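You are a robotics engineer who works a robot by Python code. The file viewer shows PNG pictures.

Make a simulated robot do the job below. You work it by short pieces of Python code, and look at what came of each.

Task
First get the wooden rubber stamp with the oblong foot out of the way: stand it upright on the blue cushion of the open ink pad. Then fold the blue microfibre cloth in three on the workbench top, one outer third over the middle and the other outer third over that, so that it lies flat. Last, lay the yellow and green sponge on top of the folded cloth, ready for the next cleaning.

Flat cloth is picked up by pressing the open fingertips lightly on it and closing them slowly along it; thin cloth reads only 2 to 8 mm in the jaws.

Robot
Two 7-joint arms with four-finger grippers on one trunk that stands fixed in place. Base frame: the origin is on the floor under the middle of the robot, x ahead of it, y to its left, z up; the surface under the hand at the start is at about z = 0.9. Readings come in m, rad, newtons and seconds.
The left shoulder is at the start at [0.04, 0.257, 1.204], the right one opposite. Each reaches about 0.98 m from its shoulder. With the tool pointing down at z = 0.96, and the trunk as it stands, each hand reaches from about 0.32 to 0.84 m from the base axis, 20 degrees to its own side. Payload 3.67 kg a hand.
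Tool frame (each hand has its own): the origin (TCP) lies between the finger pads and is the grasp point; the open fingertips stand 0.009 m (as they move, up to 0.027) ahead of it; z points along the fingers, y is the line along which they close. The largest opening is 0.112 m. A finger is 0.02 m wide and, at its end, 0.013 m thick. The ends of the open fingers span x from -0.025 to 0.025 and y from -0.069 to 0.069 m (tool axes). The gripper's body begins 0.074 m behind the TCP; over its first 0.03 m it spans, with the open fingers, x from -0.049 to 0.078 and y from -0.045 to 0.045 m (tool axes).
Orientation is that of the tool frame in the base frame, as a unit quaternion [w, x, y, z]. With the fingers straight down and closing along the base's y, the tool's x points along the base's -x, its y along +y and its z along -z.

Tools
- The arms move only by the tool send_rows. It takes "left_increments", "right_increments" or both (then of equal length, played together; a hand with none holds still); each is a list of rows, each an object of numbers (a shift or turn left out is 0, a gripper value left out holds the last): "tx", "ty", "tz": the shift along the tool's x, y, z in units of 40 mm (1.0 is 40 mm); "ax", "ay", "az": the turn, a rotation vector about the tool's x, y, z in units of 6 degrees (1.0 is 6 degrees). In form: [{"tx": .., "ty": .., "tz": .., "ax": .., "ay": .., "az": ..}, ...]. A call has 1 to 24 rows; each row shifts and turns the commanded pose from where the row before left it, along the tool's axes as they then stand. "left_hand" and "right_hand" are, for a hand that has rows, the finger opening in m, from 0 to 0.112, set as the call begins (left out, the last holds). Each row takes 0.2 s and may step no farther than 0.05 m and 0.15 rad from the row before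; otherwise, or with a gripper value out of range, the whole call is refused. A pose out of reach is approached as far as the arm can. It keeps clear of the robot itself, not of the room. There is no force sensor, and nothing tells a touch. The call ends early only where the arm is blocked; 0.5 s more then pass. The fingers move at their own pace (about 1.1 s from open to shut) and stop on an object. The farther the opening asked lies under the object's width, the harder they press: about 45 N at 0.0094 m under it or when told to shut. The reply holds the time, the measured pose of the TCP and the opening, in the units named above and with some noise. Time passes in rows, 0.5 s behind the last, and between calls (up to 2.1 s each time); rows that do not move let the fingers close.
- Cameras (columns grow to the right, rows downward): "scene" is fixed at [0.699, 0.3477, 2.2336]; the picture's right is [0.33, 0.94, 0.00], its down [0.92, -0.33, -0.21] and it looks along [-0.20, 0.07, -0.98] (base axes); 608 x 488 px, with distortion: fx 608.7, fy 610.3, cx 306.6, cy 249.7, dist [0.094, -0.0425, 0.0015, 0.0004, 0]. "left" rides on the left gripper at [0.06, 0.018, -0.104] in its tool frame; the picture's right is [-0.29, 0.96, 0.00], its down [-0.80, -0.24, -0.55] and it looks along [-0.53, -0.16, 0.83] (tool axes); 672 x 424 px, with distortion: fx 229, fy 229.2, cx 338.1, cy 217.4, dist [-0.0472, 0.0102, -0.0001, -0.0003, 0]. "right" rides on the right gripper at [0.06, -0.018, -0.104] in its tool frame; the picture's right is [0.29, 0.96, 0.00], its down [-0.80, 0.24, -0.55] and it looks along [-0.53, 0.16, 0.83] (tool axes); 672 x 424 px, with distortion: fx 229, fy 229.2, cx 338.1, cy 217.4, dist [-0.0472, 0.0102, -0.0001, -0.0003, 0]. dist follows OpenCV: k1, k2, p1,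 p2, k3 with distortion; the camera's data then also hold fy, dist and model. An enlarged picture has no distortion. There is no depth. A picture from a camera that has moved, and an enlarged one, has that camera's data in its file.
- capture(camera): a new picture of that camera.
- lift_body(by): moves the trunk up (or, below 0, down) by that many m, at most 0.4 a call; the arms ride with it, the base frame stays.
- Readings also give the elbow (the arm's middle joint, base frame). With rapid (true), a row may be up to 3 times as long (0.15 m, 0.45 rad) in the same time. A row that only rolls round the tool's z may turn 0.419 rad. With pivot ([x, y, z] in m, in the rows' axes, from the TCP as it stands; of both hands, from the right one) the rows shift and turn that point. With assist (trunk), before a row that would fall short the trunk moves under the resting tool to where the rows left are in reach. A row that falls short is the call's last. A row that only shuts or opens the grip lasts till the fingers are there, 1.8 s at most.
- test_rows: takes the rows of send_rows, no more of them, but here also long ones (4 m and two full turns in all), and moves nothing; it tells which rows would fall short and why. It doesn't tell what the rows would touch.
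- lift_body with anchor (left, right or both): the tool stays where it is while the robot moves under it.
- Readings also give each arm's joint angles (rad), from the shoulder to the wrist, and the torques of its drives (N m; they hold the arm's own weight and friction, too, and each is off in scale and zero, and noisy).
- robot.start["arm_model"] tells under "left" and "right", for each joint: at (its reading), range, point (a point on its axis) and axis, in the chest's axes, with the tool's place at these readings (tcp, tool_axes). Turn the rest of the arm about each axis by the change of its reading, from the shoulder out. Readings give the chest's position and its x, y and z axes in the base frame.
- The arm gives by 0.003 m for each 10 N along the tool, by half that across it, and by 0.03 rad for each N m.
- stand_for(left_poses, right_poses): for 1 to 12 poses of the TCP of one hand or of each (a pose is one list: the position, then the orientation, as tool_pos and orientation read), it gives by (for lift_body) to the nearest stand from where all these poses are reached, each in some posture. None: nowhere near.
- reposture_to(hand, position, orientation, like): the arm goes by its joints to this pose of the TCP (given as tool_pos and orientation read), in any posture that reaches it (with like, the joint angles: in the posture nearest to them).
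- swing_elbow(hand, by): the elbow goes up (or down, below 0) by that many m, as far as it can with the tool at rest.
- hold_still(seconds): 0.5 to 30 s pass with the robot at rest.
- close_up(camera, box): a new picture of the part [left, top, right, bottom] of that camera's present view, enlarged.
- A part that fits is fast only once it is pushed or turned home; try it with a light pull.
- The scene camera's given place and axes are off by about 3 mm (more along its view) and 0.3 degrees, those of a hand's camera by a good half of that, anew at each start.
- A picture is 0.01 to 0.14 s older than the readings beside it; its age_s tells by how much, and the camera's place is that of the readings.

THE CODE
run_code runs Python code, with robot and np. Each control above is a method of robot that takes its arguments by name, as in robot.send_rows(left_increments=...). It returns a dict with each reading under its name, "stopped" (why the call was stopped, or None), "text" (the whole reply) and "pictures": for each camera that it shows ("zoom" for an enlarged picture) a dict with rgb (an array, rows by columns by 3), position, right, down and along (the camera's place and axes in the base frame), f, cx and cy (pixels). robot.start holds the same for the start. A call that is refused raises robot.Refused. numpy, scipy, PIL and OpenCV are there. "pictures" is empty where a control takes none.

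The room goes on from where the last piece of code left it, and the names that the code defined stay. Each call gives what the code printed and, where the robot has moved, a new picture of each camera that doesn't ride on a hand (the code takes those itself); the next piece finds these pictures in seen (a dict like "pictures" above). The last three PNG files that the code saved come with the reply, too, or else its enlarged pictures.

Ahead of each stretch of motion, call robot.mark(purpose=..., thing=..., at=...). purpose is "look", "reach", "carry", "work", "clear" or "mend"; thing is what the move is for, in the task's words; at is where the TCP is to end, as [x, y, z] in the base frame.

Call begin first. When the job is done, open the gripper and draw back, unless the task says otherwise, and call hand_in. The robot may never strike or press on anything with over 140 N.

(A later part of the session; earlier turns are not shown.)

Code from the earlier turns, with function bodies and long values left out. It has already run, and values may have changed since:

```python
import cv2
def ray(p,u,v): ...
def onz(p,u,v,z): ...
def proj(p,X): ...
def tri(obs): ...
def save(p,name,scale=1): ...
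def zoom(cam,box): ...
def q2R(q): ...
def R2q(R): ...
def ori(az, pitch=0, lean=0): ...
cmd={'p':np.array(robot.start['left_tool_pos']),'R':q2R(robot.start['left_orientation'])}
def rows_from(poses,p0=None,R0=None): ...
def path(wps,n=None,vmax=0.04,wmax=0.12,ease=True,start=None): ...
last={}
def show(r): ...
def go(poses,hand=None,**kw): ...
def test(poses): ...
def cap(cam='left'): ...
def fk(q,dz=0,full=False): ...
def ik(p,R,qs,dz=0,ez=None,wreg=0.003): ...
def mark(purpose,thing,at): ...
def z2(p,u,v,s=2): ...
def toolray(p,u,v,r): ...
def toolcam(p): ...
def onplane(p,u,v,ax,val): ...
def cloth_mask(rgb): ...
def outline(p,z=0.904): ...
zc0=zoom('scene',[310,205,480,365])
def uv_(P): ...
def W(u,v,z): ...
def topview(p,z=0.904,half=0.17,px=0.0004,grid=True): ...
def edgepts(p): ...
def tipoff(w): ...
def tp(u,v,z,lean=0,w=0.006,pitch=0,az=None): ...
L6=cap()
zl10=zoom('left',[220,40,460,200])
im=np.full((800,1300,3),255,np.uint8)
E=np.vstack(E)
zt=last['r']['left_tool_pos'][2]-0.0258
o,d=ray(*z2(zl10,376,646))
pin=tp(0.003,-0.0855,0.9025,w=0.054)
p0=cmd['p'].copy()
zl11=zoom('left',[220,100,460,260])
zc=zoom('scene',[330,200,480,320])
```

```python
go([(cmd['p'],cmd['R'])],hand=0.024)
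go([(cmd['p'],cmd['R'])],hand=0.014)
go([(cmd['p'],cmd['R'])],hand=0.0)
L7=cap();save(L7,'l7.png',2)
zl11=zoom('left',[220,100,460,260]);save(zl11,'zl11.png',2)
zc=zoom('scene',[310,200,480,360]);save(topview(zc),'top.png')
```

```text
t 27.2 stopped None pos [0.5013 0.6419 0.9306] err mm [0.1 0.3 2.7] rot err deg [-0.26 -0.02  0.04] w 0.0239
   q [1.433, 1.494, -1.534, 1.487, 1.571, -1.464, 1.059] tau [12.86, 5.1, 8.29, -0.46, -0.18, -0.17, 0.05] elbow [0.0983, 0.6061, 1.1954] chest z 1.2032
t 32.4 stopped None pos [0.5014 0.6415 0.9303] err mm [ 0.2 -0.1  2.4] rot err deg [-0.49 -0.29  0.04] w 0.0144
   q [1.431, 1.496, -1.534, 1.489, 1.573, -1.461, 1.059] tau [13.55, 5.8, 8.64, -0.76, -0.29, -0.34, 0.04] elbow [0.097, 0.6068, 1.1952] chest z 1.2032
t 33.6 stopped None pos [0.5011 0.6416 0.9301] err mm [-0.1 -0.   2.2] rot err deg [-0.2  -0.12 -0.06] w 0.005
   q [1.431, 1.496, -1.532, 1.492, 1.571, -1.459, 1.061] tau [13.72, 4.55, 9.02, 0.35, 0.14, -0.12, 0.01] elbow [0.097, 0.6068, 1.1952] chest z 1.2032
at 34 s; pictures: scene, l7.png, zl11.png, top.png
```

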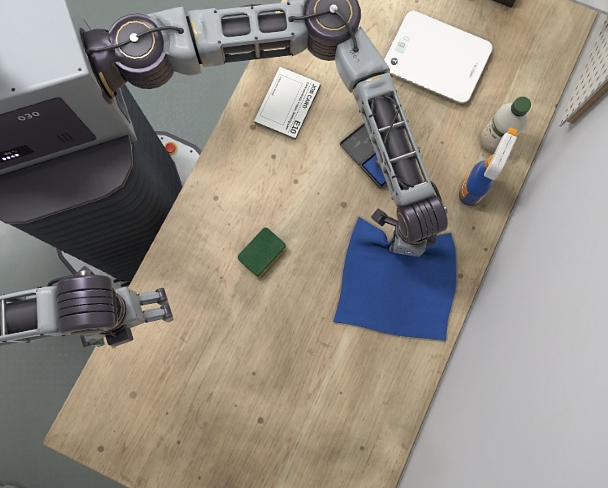

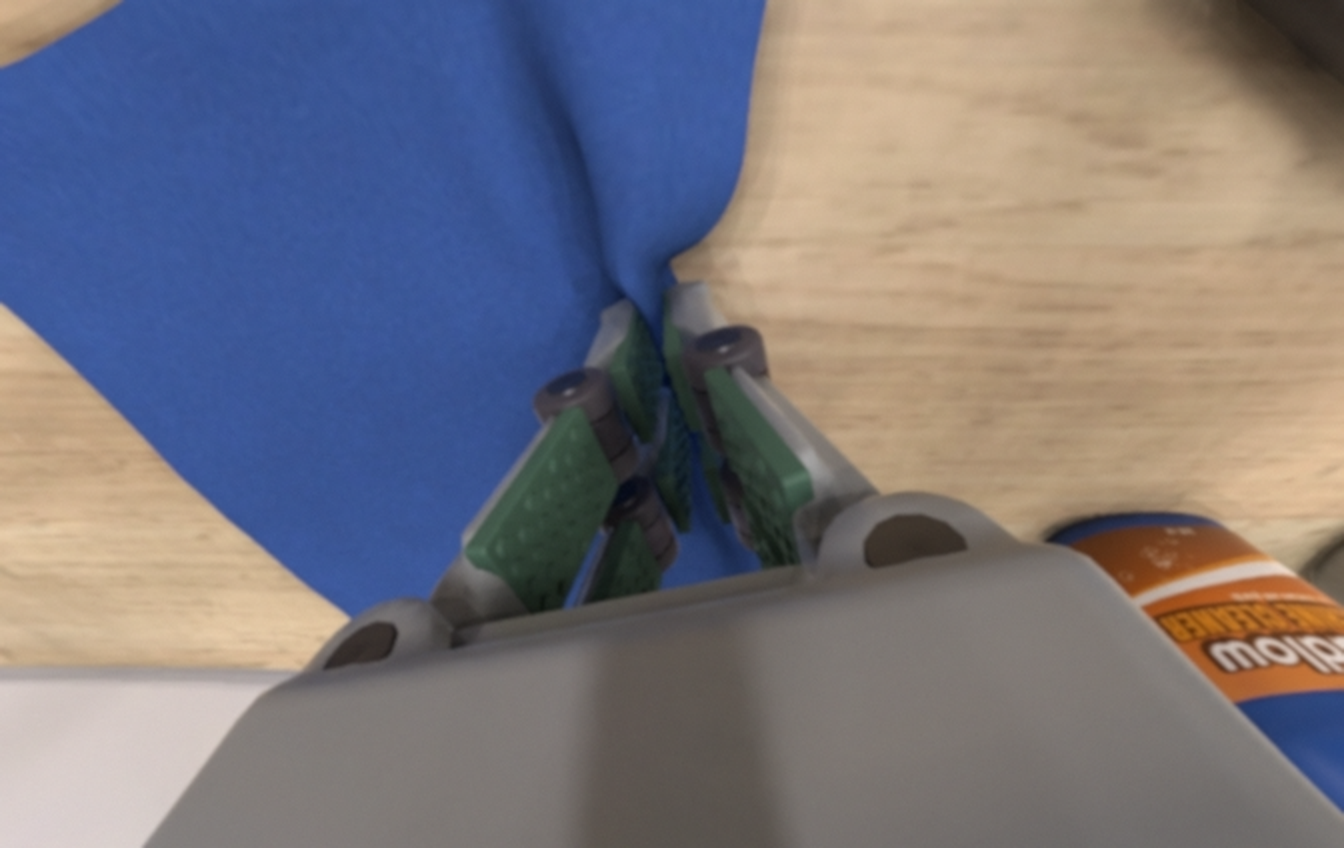

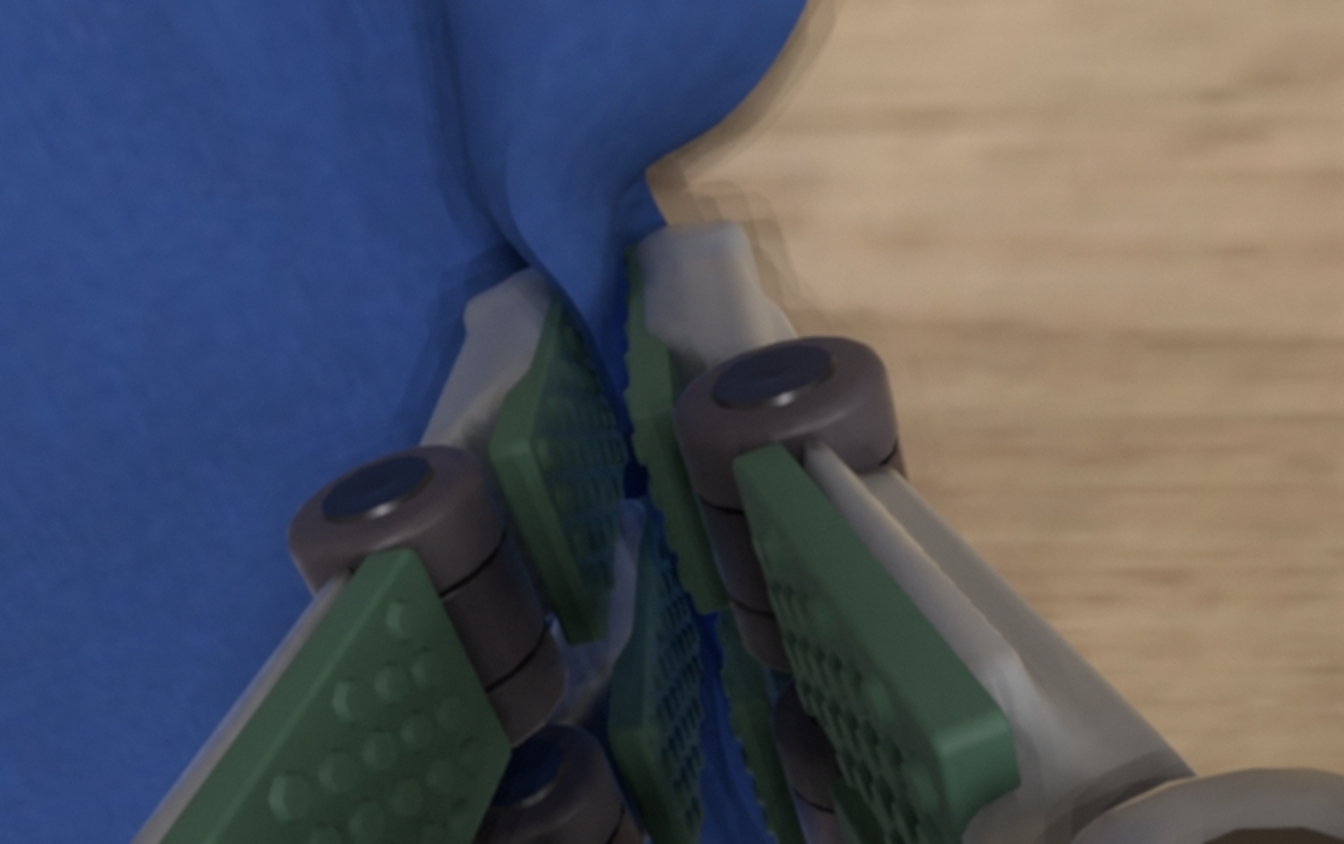

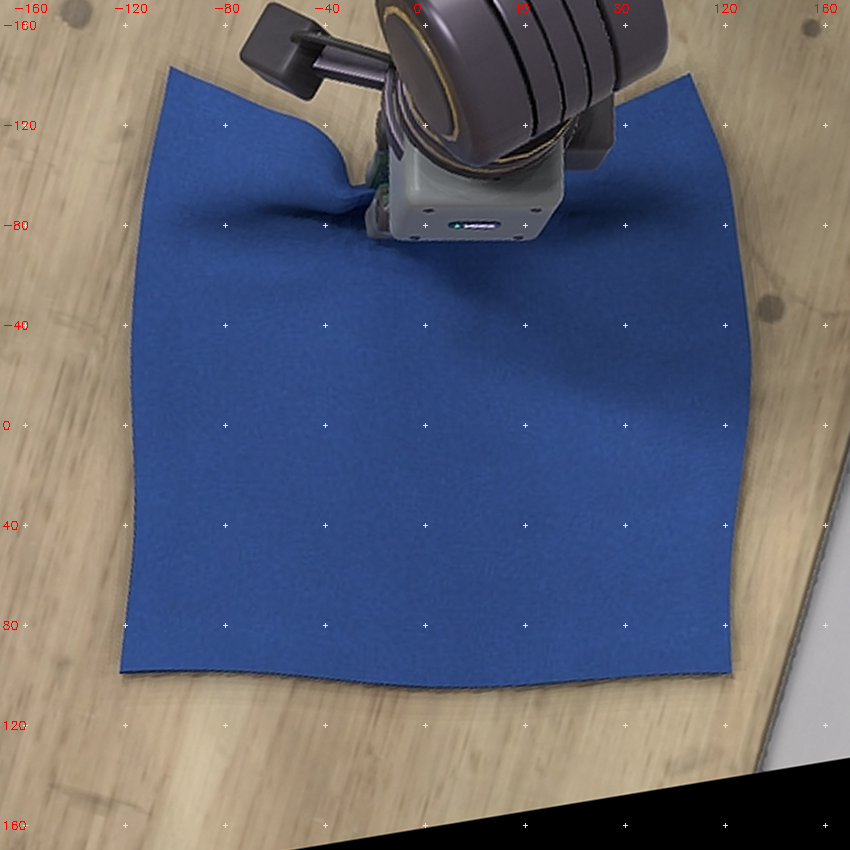

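```python
def look(tag=''):
    global Lc,Zc,Rc
    Lc=cap();save(Lc,'l.png',2)
    Zc=zoom('scene',[305,195,485,360]);save(topview(Zc),'top.png')
    Rc=zoom('right',[490,110,672,300]);save(Rc,'r.png',2)
w_end=tp(0.003,-0.055,0.955,8)
mark('work','blue microfibre cloth',w_end[0])
go(path([tp(0.003,-0.080,0.922,2),w_end],n=7))
look()
```

```text
t 35.4 stopped None pos [0.53   0.6249 0.9808] err mm [-1.  -0.3  0.8] rot err deg [-0.07 -0.11  0.06] w 0.005
   q [1.59, 1.34, -1.592, 1.382, 1.511, -1.689, 1.107] tau [20.37, 0.52, 10.43, -0.44, -0.21, -0.44, -0.02] elbow [0.1497, 0.5913, 1.2043] chest z 1.2027
at 36 s; pictures: scene, l.png, top.png, r.png
```

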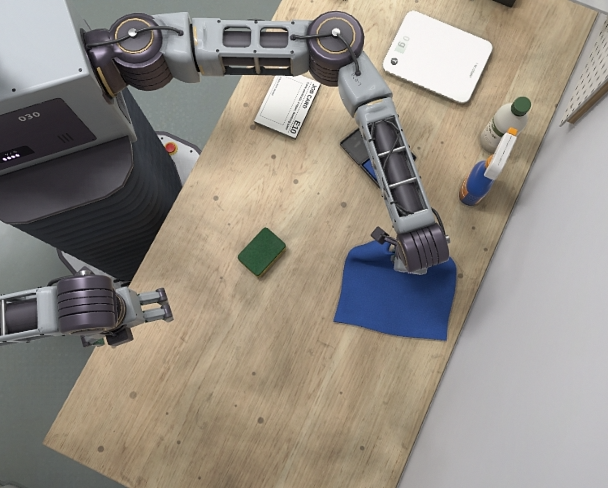

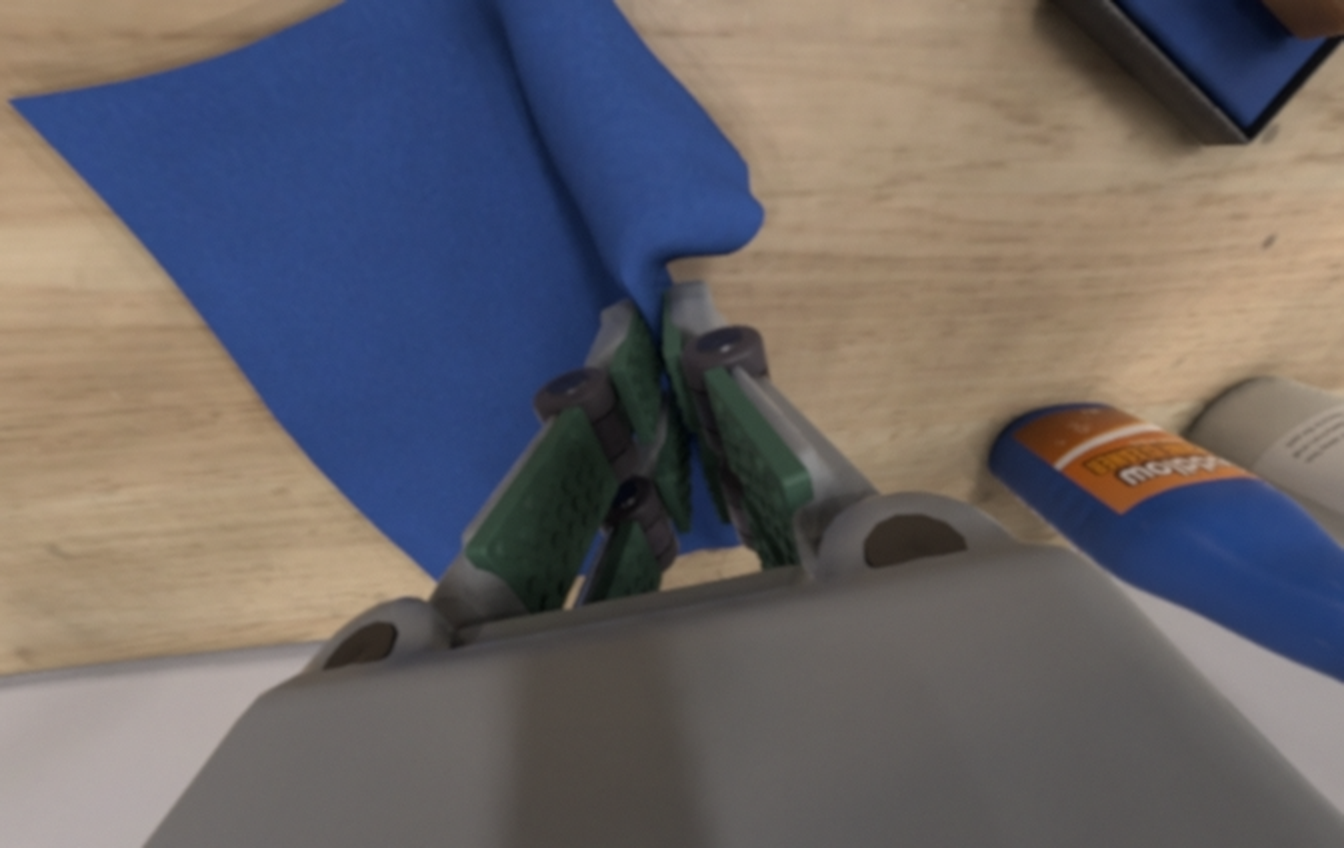

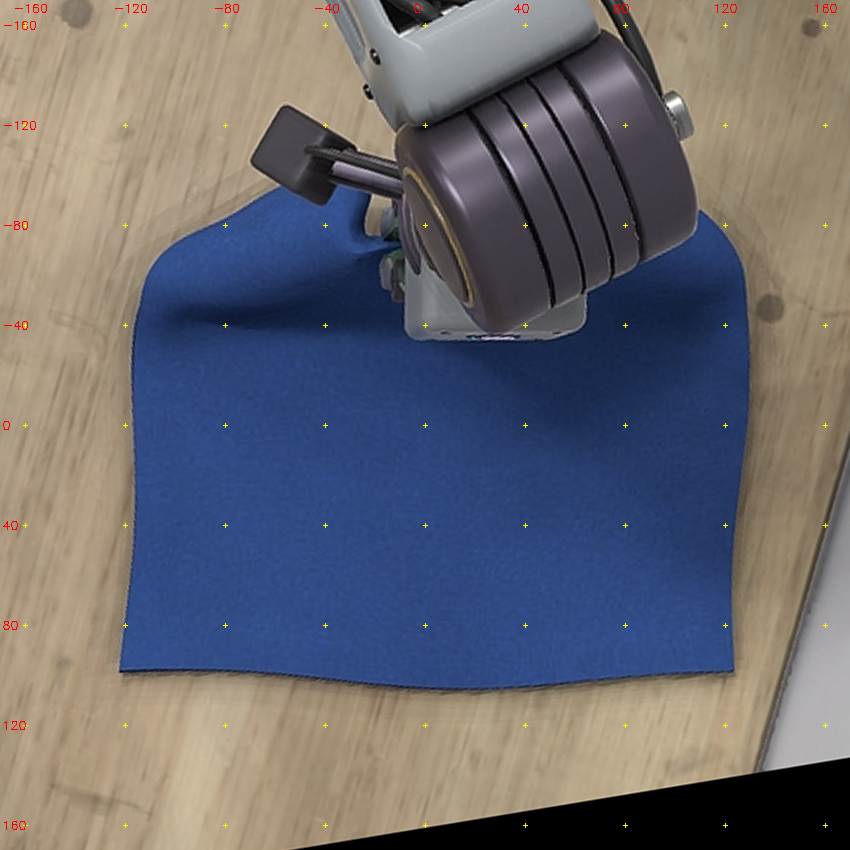

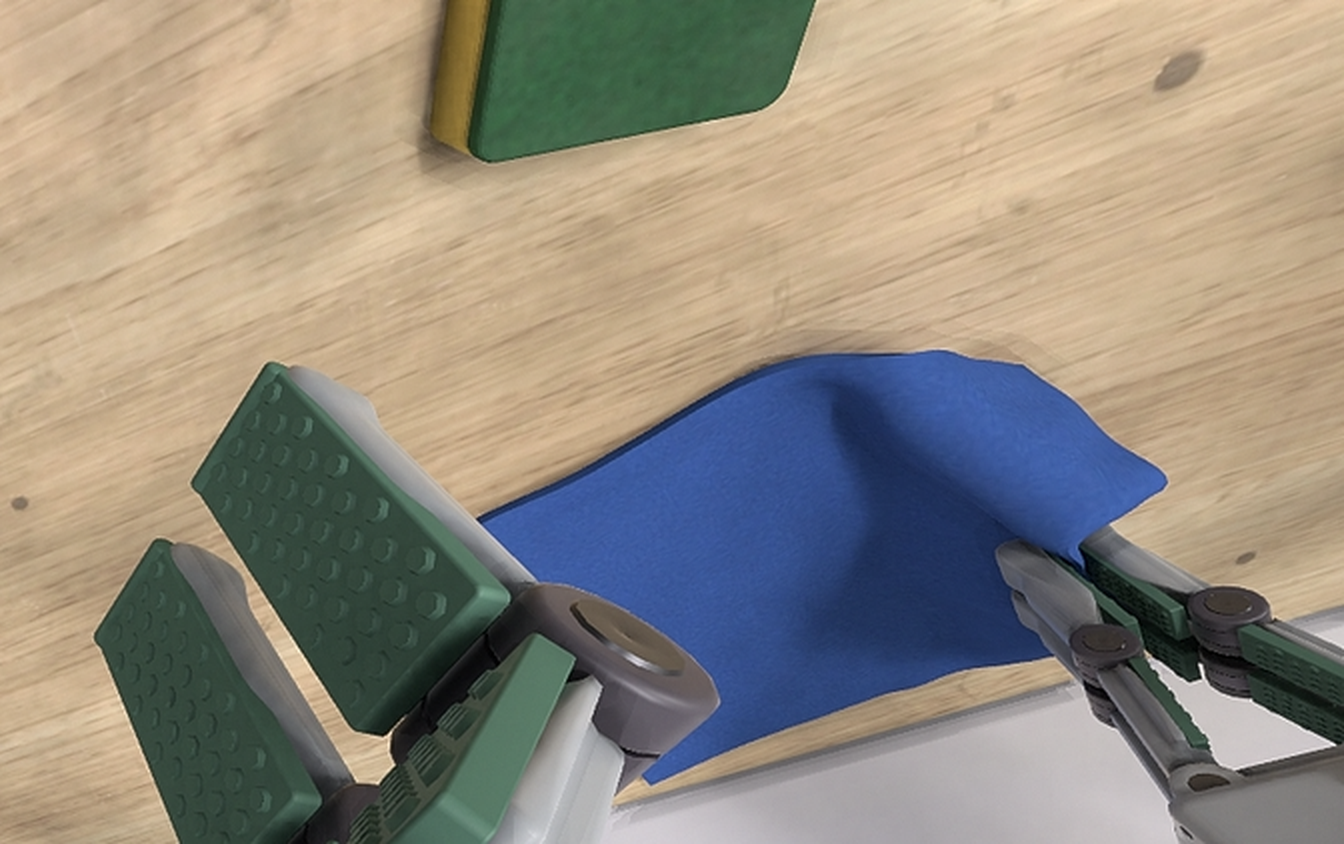

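```python
z1=zoom('right',[585,165,672,215]);save(z1,'z1.png',2)
z2_=zoom('scene',[335,215,415,275]);save(z2_,'z2.png',2)
z3=zoom('left',[240,0,420,150]);save(z3,'z3.png',2)
for pit in (35,40,45,50):
    poses=[]
    for v in (-0.115,-0.02,0.075):
        p,R=tp(-0.085,v,0.92,0,pitch=pit);poses.append(list(map(float,p))+R2q(R))
    print(pit,robot.stand_for(right_poses=poses)['text'])
```

```text
35 by: None
40 by: None
45 by: None
50 by: None
at 36 s; pictures: scene, z1.png, z2.png, z3.png
```

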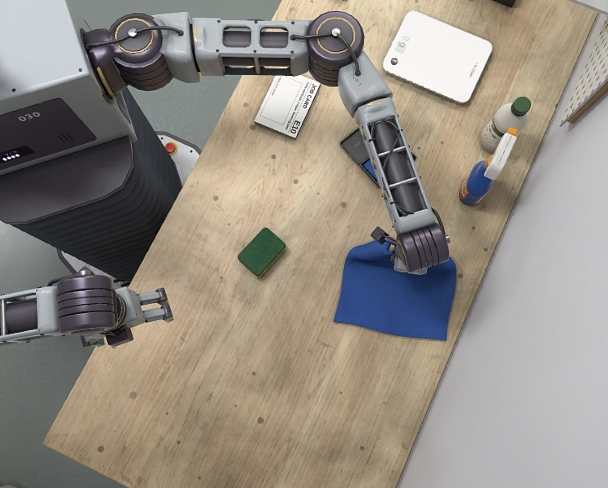

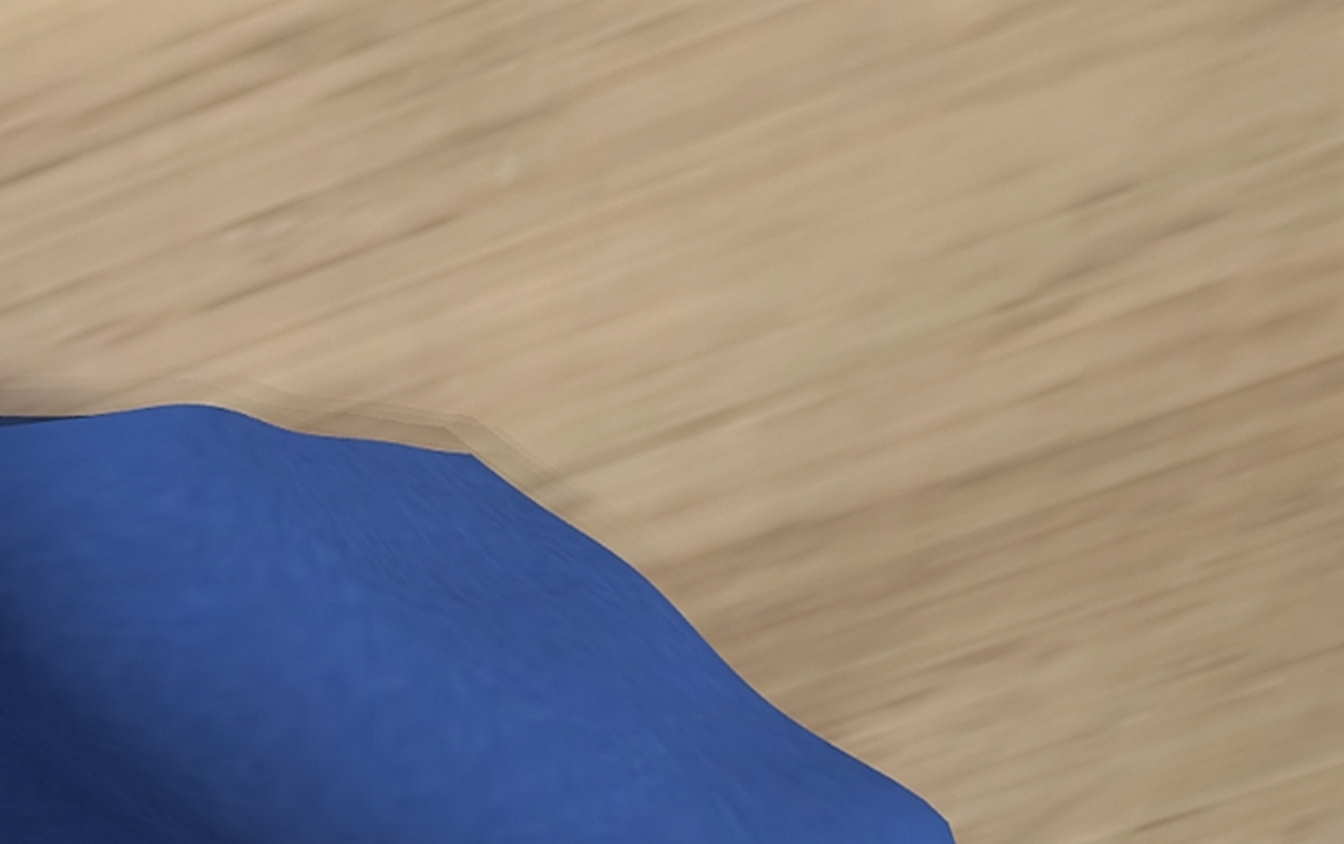

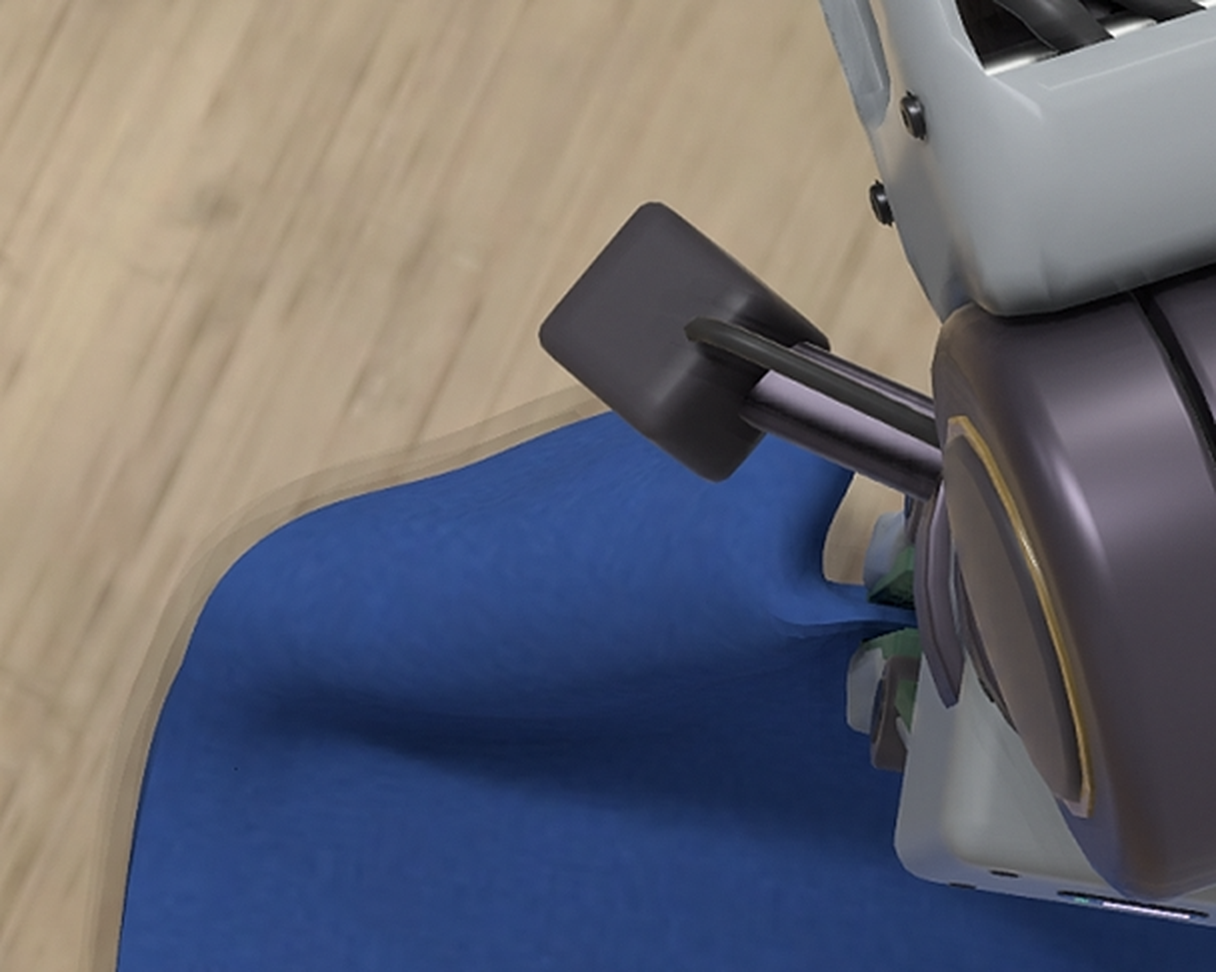

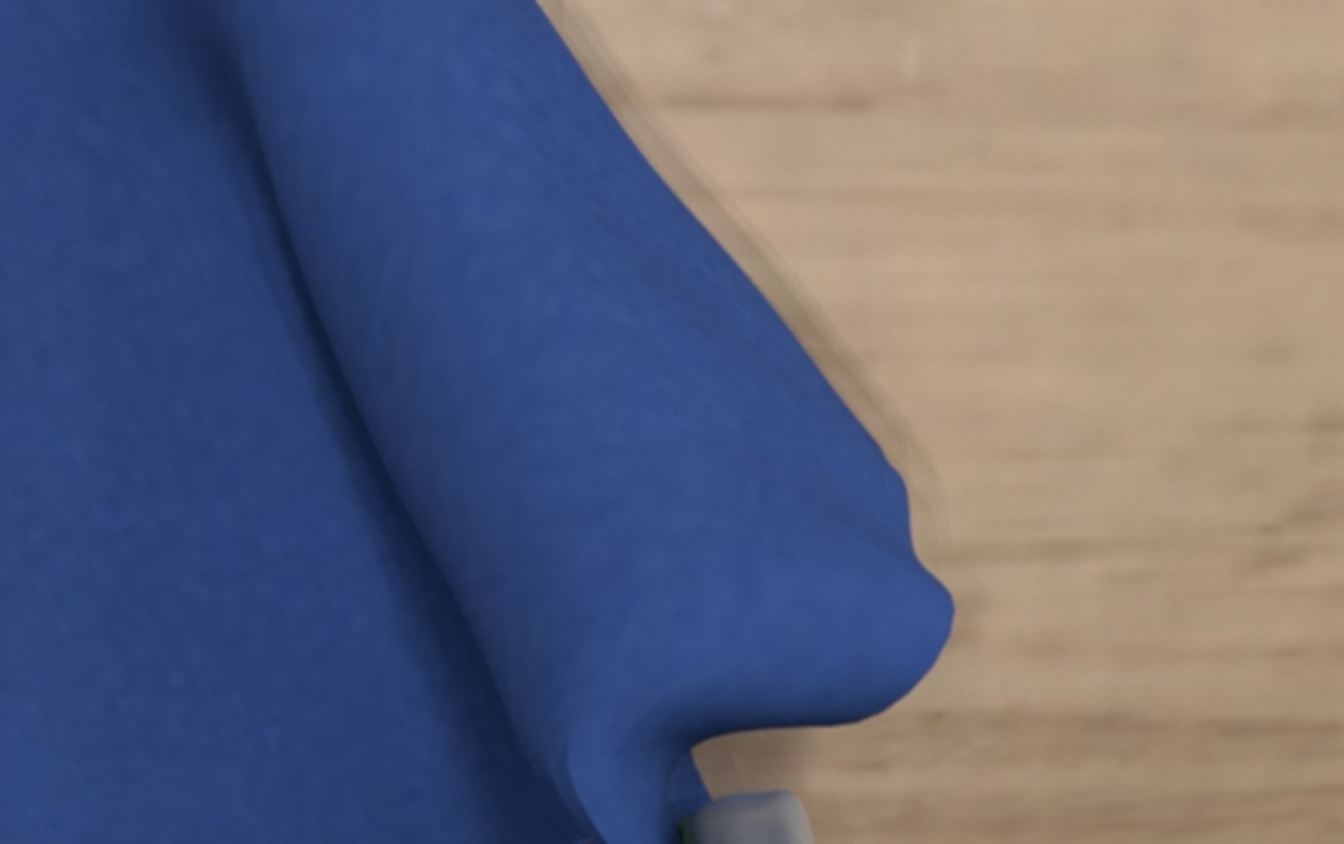

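```python
import time,os
print(os.cpu_count())
def uvz(X): return np.r_[uv_(X)[0],X[2]]
X,e=tri([z2(z1,470,455),z2(z3,905,485)]);print('corner',uvz(X),e)
X,e=tri([z2(Rc,1165,480),z2(z3,950,615)]);print('ear',uvz(X),e)
print('corner on bench',uvz(onz(*z2(z1,470,455),0.904)),uvz(onz(*z2(z3,905,485),0.904)))
print('side bump',uvz(onz(*z2(z1,190,404),0.91)))
for c in [(0.60,0.16),(0.58,0.12),(0.62,0.22)]:
  for az in (61,90):
    u=np.array([np.cos(np.radians(az)),np.sin(np.radians(az))]);v=np.array([u[1],-u[0]])
    Lp=[[*map(float,np.array(c)+0.095*u+s*v),0.93]+R2q(ori(az-90)) for s in (-0.12,0.12)]
    Rp_=[[*map(float,np.array(c)-0.095*u+s*v),0.93]+R2q(ori(az-90)) for s in (-0.12,0.12)]
    print(c,az,robot.stand_for(left_poses=Lp,right_poses=Rp_)['text'])
```

```text
2
corner [-0.0401 -0.1013  0.905 ] [0.0005825151380251588, 0.0005825151380252569]
ear [-0.035  -0.0866  0.9696] [0.0005813009136286599, 0.000581300913628806]
corner on bench [-0.0386 -0.1014  0.904 ] [-0.0401 -0.1022  0.904 ]
side bump [-0.0786 -0.0747  0.91  ]
(0.6, 0.16) 61 by: 0.0
(0.6, 0.16) 90 by: None
(0.58, 0.12) 61 by: 0.0
(0.58, 0.12) 90 by: None
(0.62, 0.22) 61 by: None
(0.62, 0.22) 90 by: None
at 36 s; pictures: scene
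```

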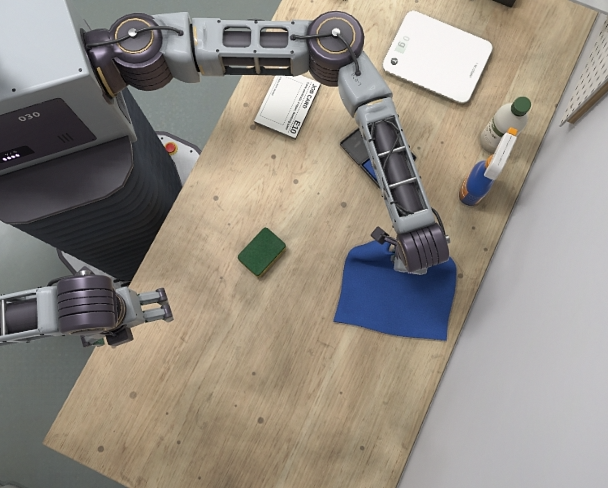

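```python
src=r'''
import numpy as np, cv2
class Cloth:
    def __init__(s,N=10,L=0.245,c=0.012,shear=1.0,mesh='alt',bend='quad',mu=0.5,muc=0.5,r=0.0017,dt=4e-4,selfc=True):
        s.N=N;s.h=L/(N-1);g=(np.arange(N)-(N-1)/2)*s.h
        uu,vv=np.meshgrid(g,g,indexing='ij');s.x=np.stack([uu.ravel(),vv.ravel(),np.full(N*N,r)],1);s.x0=s.x.copy()
        s.v=np.zeros_like(s.x);s.r=r;s.mu=mu;s.muc=muc;s.dt=dt;s.bend=bend;s.selfc=selfc
        I=lambda i,j:i*N+j;T=[]
        for i in range(N-1):
            for j in range(N-1):
                a,b,c_,d=I(i,j),I(i+1,j),I(i+1,j+1),I(i,j+1)
                if mesh=='uni' or (i+j)%2==0: T+=[(a,b,c_),(a,c_,d)]
                else: T+=[(a,b,d),(b,c_,d)]
        s.T=np.array(T);E={}
        for t in T:
            for k in range(3): E.setdefault(tuple(sorted((t[k],t[(k+1)%3]))),[]).append(t[(k+2)%3])
        s.E=np.array(list(E));s.l0=np.linalg.norm(s.x[s.E[:,0]]-s.x[s.E[:,1]],axis=1)
        s.m=np.full(N*N,s.h**2)   # unit area density
        s.ks=np.where(s.l0>1.2*s.h,shear,1.0)*0.22*s.m[0]/dt**2
        s.H=np.array([(*e,*o) for e,o in E.items() if len(o)==2]);G=9.81*c**3;s.G=G
        K=np.zeros((N*N,N*N));s.kh=[]
        for a,b,p,q in s.H:
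            cot=lambda o,i,j:np.dot(s.x[i]-s.x[o],s.x[j]-s.x[o])/np.linalg.norm(np.cross(s.x[i]-s.x[o],s.x[j]-s.x[o]))
            c1,c2,c3,c4=cot(a,b,p),cot(a,b,q),cot(b,a,p),cot(b,a,q)
            k=np.array([c3+c4,c1+c2,-c1-c3,-c2-c4]);K[np.ix_([a,b,p,q],[a,b,p,q])]+=G*np.outer(k,k)/s.h**2
            s.kh.append(G*np.sum((s.x[a]-s.x[b])**2)/s.h**2)
        s.K=K;s.kh=np.array(s.kh)
        s.D=np.zeros((N*N,len(s.E)));s.D[s.E[:,0],np.arange(len(s.E))]=1;s.D[s.E[:,1],np.arange(len(s.E))]=-1
        s.HS=np.zeros((N*N,4*len(s.H)));s.HS[s.H.T.ravel(),np.arange(4*len(s.H))]=1
        s.pins={};s.n=0;s.pairs=None
        c0=s.x0[s.T].mean(1);s.far=np.linalg.norm(s.x0[:,None]-c0[None],axis=2)>1.0*s.h
    def I(s,i,j): return i*s.N+j
    def step(s,pi=None,pp=None,extra=None):
        x=s.x;dt=s.dt;d=s.D.T@x;l=np.sqrt((d*d).sum(1));n=d/l[:,None];dv=((s.D.T@s.v)*n).sum(1)
        f=-s.D@(n*(s.ks*((l-s.l0)+1.0*dt*dv))[:,None])
        if s.bend=='quad': f-=s.K@(x+0.01*s.v)
        else:
            a,b,p,q=[x[s.H[:,k]] for k in range(4)];e=b-a;le=np.linalg.norm(e,axis=1)[:,None]
            n1=np.cross(e,p-a);n2=np.cross(q-a,e);A1=(n1*n1).sum(1)[:,None];A2=(n2*n2).sum(1)[:,None]
            th=np.arctan2((np.cross(n1,n2)*e).sum(1)/le[:,0],(n1*n2).sum(1))
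            gp=-le*n1/A1;gq=-le*n2/A2;tp=((p-a)*e).sum(1)[:,None]/le**2;tq=((q-a)*e).sum(1)[:,None]/le**2
            ga=-(1-tp)*gp-(1-tq)*gq;gb=-tp*gp-tq*gq;m=(s.kh*th)[:,None]
            f-=s.HS@np.concatenate([m*ga,m*gb,m*gp,m*gq])
        f[:,2]-=9.81*s.m
        s.v+=dt*(f/s.m[:,None]-4.0*s.v)
        if s.selfc:
            if s.n%25==0:
                cc=x[s.T].mean(1);dd=np.linalg.norm(x[:,None]-cc[None],axis=2)
                vi,ti=np.where((dd<0.9*s.h)&s.far);s.pairs=(vi,s.T[ti])
            vi,t=s.pairs
            if len(vi):
                a=x[t[:,0]];e1=x[t[:,1]]-a;e2=x[t[:,2]]-a;w=x[vi]-a
                nn=np.cross(e1,e2);A=(nn*nn).sum(1);b1=(np.cross(w,e2)*nn).sum(1)/A;b2=(np.cross(e1,w)*nn).sum(1)/A
                nn/=np.sqrt(A)[:,None];hh=(w*nn).sum(1)
                k=(abs(hh)<2*s.r)&(b1>-0.08)&(b2>-0.08)&(b1+b2<1.08)
                if k.any():
                    v_,t_=vi[k],t[k];B=np.stack([1-b1[k]-b2[k],b1[k],b2[k]],1);nk=nn[k]*np.sign(hh[k])[:,None]
                    rv=s.v[v_]-(s.v[t_]*B[...,None]).sum(1);vn=(rv*nk).sum(1)
                    jn=np.maximum(0,0.3*(-vn+0.05*(2*s.r-abs(hh[k]))/dt));vt=rv-vn[:,None]*nk;lt=np.linalg.norm(vt,axis=1)+1e-9
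                    J=nk*jn[:,None]-vt*np.minimum(0.2,s.muc*jn/lt)[:,None]
                    cnt=np.bincount(v_,minlength=len(x))[v_];J/=cnt[:,None]
                    np.add.at(s.v,v_,J);np.add.at(s.v,t_.ravel(),-(J[:,None]*B[...,None]).reshape(-1,3))
        if extra: extra(s)
        jn=np.maximum(0,(s.r-x[:,2])/dt-s.v[:,2]);s.v[:,2]+=jn
        lt=np.linalg.norm(s.v[:,:2],axis=1)+1e-12;s.v[:,:2]*=np.maximum(0,1-s.mu*jn/lt)[:,None]
        if pi is not None: s.v[pi]=(pp-x[pi])/dt
        s.x+=dt*s.v;s.n+=1
    def run(s,T,pi=None,fn=None,extra=None):
        n=int(T/s.dt)
        for k in range(n): s.step(pi,None if pi is None else fn((k+1)/n),extra)
    def draw(s,sz=360,half=0.17,el=0.0,az=0.0):
        im=np.full((sz,sz,3),235,np.uint8);ca,sa=np.cos(az),np.sin(az)
        X=np.stack([ca*s.x[:,0]-sa*s.x[:,1],sa*s.x[:,0]+ca*s.x[:,1],s.x[:,2]],1)
        P=np.stack([X[:,0],X[:,1]*np.cos(el)-X[:,2]*np.sin(el)],1)*sz/2/half+sz/2;dep=X[:,1]*np.sin(el)+X[:,2]*np.cos(el)
        zb=np.full((sz,sz),-9.0);yy,xx=np.mgrid[:sz,:sz]
        for t in s.T:
            a,b,c=P[t];ar=(b[0]-a[0])*(c[1]-a[1])-(b[1]-a[1])*(c[0]-a[0])
            if abs(ar)<1e-6: continue
            x0,y0=np.clip(np.floor(P[t].min(0)).astype(int),0,sz);x1,y1=np.clip(np.ceil(P[t].max(0)).astype(int)+1,0,sz)
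            X_,Y_=xx[y0:y1,x0:x1],yy[y0:y1,x0:x1]
            b1=((X_-a[0])*(c[1]-a[1])-(Y_-a[1])*(c[0]-a[0]))/ar;b2=((b[0]-a[0])*(Y_-a[1])-(b[1]-a[1])*(X_-a[0]))/ar;b0=1-b1-b2
            z=b0*dep[t[0]]+b1*dep[t[1]]+b2*dep[t[2]];mn=np.minimum(np.minimum(b0,b1),b2);k=(mn>=0)&(z>zb[y0:y1,x0:x1])
            n=np.cross(X[t[1]]-X[t[0]],X[t[2]]-X[t[0]]);sh=0.45+0.55*abs(n[2])/np.linalg.norm(n)
            col=np.array((70,110,230) if ar>0 else (230,130,70))*sh
            zb[y0:y1,x0:x1][k]=z[k];im[y0:y1,x0:x1][k]=np.where((mn[k]<0.03)[:,None],col*0.7,col)
        return im
'''
exec(src)
def centre_test(**kw):
    c=Cloth(selfc=False,**kw);N=c.N;cols=[i for i in range(N) if abs(c.x0[c.I(i,0),0])<0.026]
    jin=int(round(0.055/c.h));pi=np.array([c.I(i,0) for i in cols]+[c.I(i,jin) for i in cols]);p0=c.x[pi].copy()
    c.x[[c.I(i,j) for i in range(N) for j in range(1,jin)],2]+=0.001
    p1=p0.copy();p1[:len(cols),1]=-0.0935;p1[len(cols):,1]=-0.0895
    c.run(1.0,pi,lambda t:p0+(p1-p0)*t);c.run(0.3,pi,lambda t:p1);a=c.draw(260);o1=c.x[[c.I(0,0),c.I(N-1,0)]].copy()
    pi=np.array([c.I(i,j) for i in cols for j in range(jin+1)]);p2=c.x[pi].copy()
    for k,(i,j) in enumerate([(i,j) for i in cols for j in range(jin+1)]): p2[k,1]=-0.0935+0.004*j/jin
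    p3=c.x[pi].copy();c.run(0.2,pi,lambda t:p3+(p2-p3)*t)
    c.run(1.2,pi,lambda t:p2+np.array([0,0.03*t**1.5,0.051*t]));c.run(0.4,pi,lambda t:p2+np.array([0,0.03,0.051]))
    print(kw,'pinch corners',(o1[:,:2]*1000).round().tolist(),'lift',(c.x[[c.I(0,0),c.I(N-1,0),c.I(cols[0]-1,0)]]*1000).round().tolist())
    return np.vstack([a,c.draw(260),c.draw(260,el=1.0,az=2.4)])
t0=time.time()
ims=[centre_test(c=0.01,mesh='uni'),centre_test(c=0.01),centre_test(c=0.02),centre_test(c=0.01,shear=0.002),centre_test(c=0.02,shear=0.002)]
print(time.time()-t0);save(np.hstack(ims),'sim.png')
```

```text
{'c': 0.01, 'mesh': 'uni'} pinch corners [[3.0, -170.0], [-15.0, -93.0]] lift [[-58.0, -117.0, 21.0], [19.0, -43.0, 3.0], [-41.0, -64.0, 53.0]]
numpy/linalg/_linalg.py:2828: RuntimeWarning: overflow encountered in multiply
  s = (x.conj() * x).real
numpy/linalg/_linalg.py:2829: RuntimeWarning: overflow encountered in reduce
  return sqrt(add.reduce(s, axis=axis, keepdims=keepdims))
<string>:34: RuntimeWarning: overflow encountered in multiply
numpy/_core/_methods.py:51: RuntimeWarning: overflow encountered in reduce
  return umr_sum(a, axis, dtype, out, keepdims, initial, where)
<string>:35: RuntimeWarning: invalid value encountered in multiply
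<string>:79: RuntimeWarning: invalid value encountered in cast
{'c': 0.01} pinch corners [[nan, nan], [nan, nan]] lift [[nan, nan, nan], [nan, nan, nan], [nan, nan, nan]]
{'c': 0.02} pinch corners [[nan, nan], [nan, nan]] lift [[nan, nan, nan], [nan, nan, nan], [nan, nan, nan]]
{'c': 0.01, 'shear': 0.002} pinch corners [[-114.0, -123.0], [114.0, -123.0]] lift [[-73.0, -109.0, 2.0], [66.0, -108.0, 2.0], [-36.0, -58.0, 39.0]]
{'c': 0.02, 'shear': 0.002} pinch corners [[-114.0, -123.0], [114.0, -123.0]] lift [[-83.0, -113.0, 2.0], [77.0, -112.0, 2.0], [-35.0, -71.0, 38.0]]
12.51081109046936
at 36 s; pictures: sim.png
```

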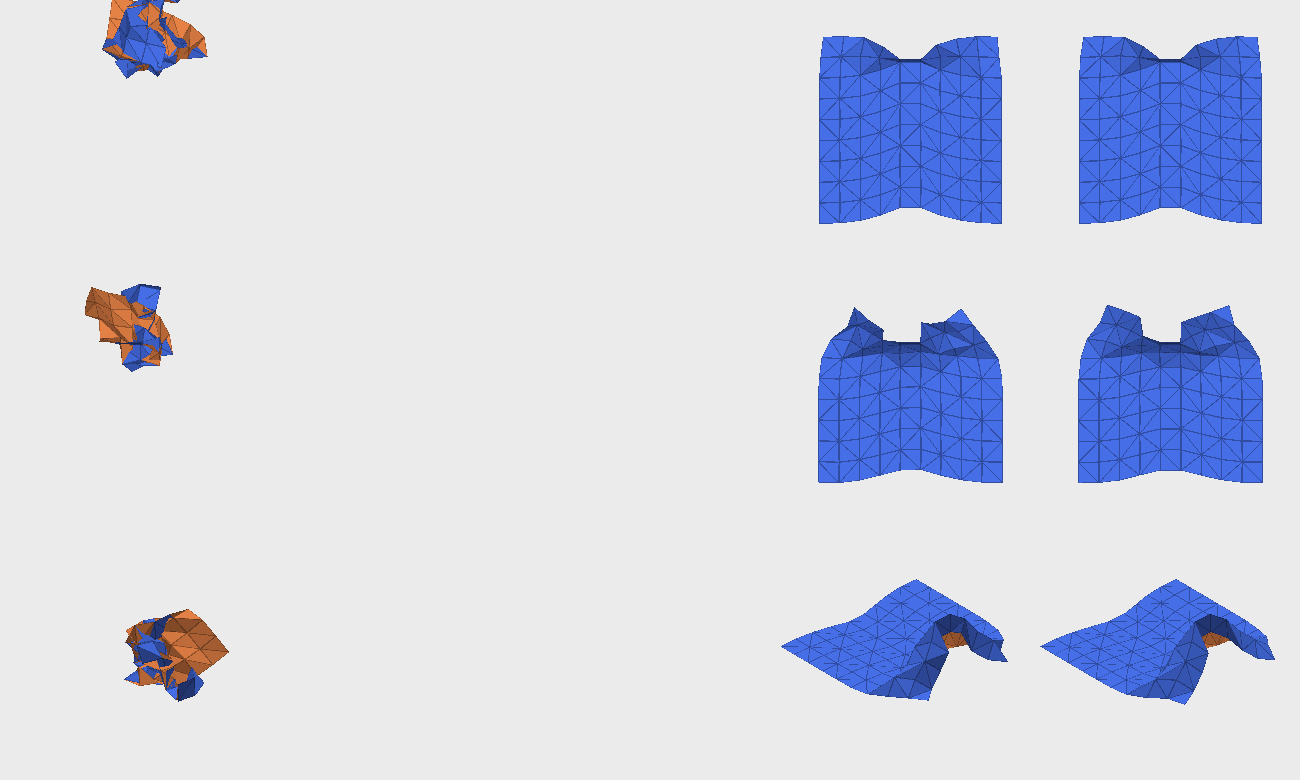

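```python
src=src.replace('*0.22*s.m[0]','*0.11*s.m[0]').replace('1.0*dt*dv','0.5*dt*dv');exec(src)
t0=time.time()
ims=[centre_test(c=0.01,mesh='uni'),centre_test(c=0.01),centre_test(c=0.02),centre_test(c=0.01,shear=0.05),centre_test(c=0.02,shear=0.05),centre_test(c=0.03,shear=0.05),centre_test(c=0.02,shear=0.05,mesh='uni'),centre_test(c=0.015,shear=0.05,bend='ang'),centre_test(c=0.015,N=13),centre_test(c=0.015,N=13,shear=0.05)]
print(time.time()-t0);save(np.hstack(ims[:5]),'sim.png');save(np.hstack(ims[5:]),'sim2.png')
```

```text
{'c': 0.01, 'mesh': 'uni'} pinch corners [[-118.0, -143.0], [104.0, -143.0]] lift [[-21.0, -158.0, 60.0], [16.0, -35.0, 2.0], [-31.0, -88.0, 54.0]]
{'c': 0.01} pinch corners [[-109.0, -139.0], [115.0, -131.0]] lift [[-87.0, -96.0, 15.0], [61.0, -79.0, 2.0], [-38.0, -51.0, 55.0]]
{'c': 0.02} pinch corners [[-114.0, -132.0], [115.0, -133.0]] lift [[-92.0, -99.0, 20.0], [75.0, -102.0, 2.0], [-40.0, -59.0, 52.0]]
{'c': 0.01, 'shear': 0.05} pinch corners [[-87.0, -142.0], [91.0, -138.0]] lift [[-25.0, -39.0, 2.0], [70.0, -75.0, 2.0], [-10.0, -47.0, 32.0]]
{'c': 0.02, 'shear': 0.05} pinch corners [[-88.0, -141.0], [91.0, -137.0]] lift [[-19.0, -152.0, 2.0], [49.0, -99.0, 2.0], [-12.0, -90.0, 46.0]]
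{'c': 0.03, 'shear': 0.05} pinch corners [[-89.0, -141.0], [91.0, -137.0]] lift [[-40.0, -145.0, 8.0], [98.0, -117.0, 26.0], [-15.0, -91.0, 51.0]]
{'c': 0.02, 'shear': 0.05, 'mesh': 'uni'} pinch corners [[-98.0, -150.0], [101.0, -118.0]] lift [[-55.0, -144.0, 2.0], [39.0, -109.0, 2.0], [-16.0, -81.0, 32.0]]
{'c': 0.015, 'shear': 0.05, 'bend': 'ang'} pinch corners [[-111.0, -141.0], [91.0, -101.0]] lift [[-72.0, -94.0, 2.0], [61.0, -74.0, 2.0], [-40.0, -57.0, 52.0]]
{'c': 0.015, 'N': 13} pinch corners [[-102.0, -154.0], [102.0, -153.0]] lift [[-49.0, -128.0, 2.0], [42.0, -78.0, 2.0], [-10.0, -84.0, 54.0]]
{'c': 0.015, 'N': 13, 'shear': 0.05} pinch corners [[-104.0, -136.0], [104.0, -138.0]] lift [[-62.0, -127.0, 2.0], [35.0, -131.0, 2.0], [-23.0, -83.0, 46.0]]
34.73496174812317
at 36 s; pictures: sim.png, sim2.png
```

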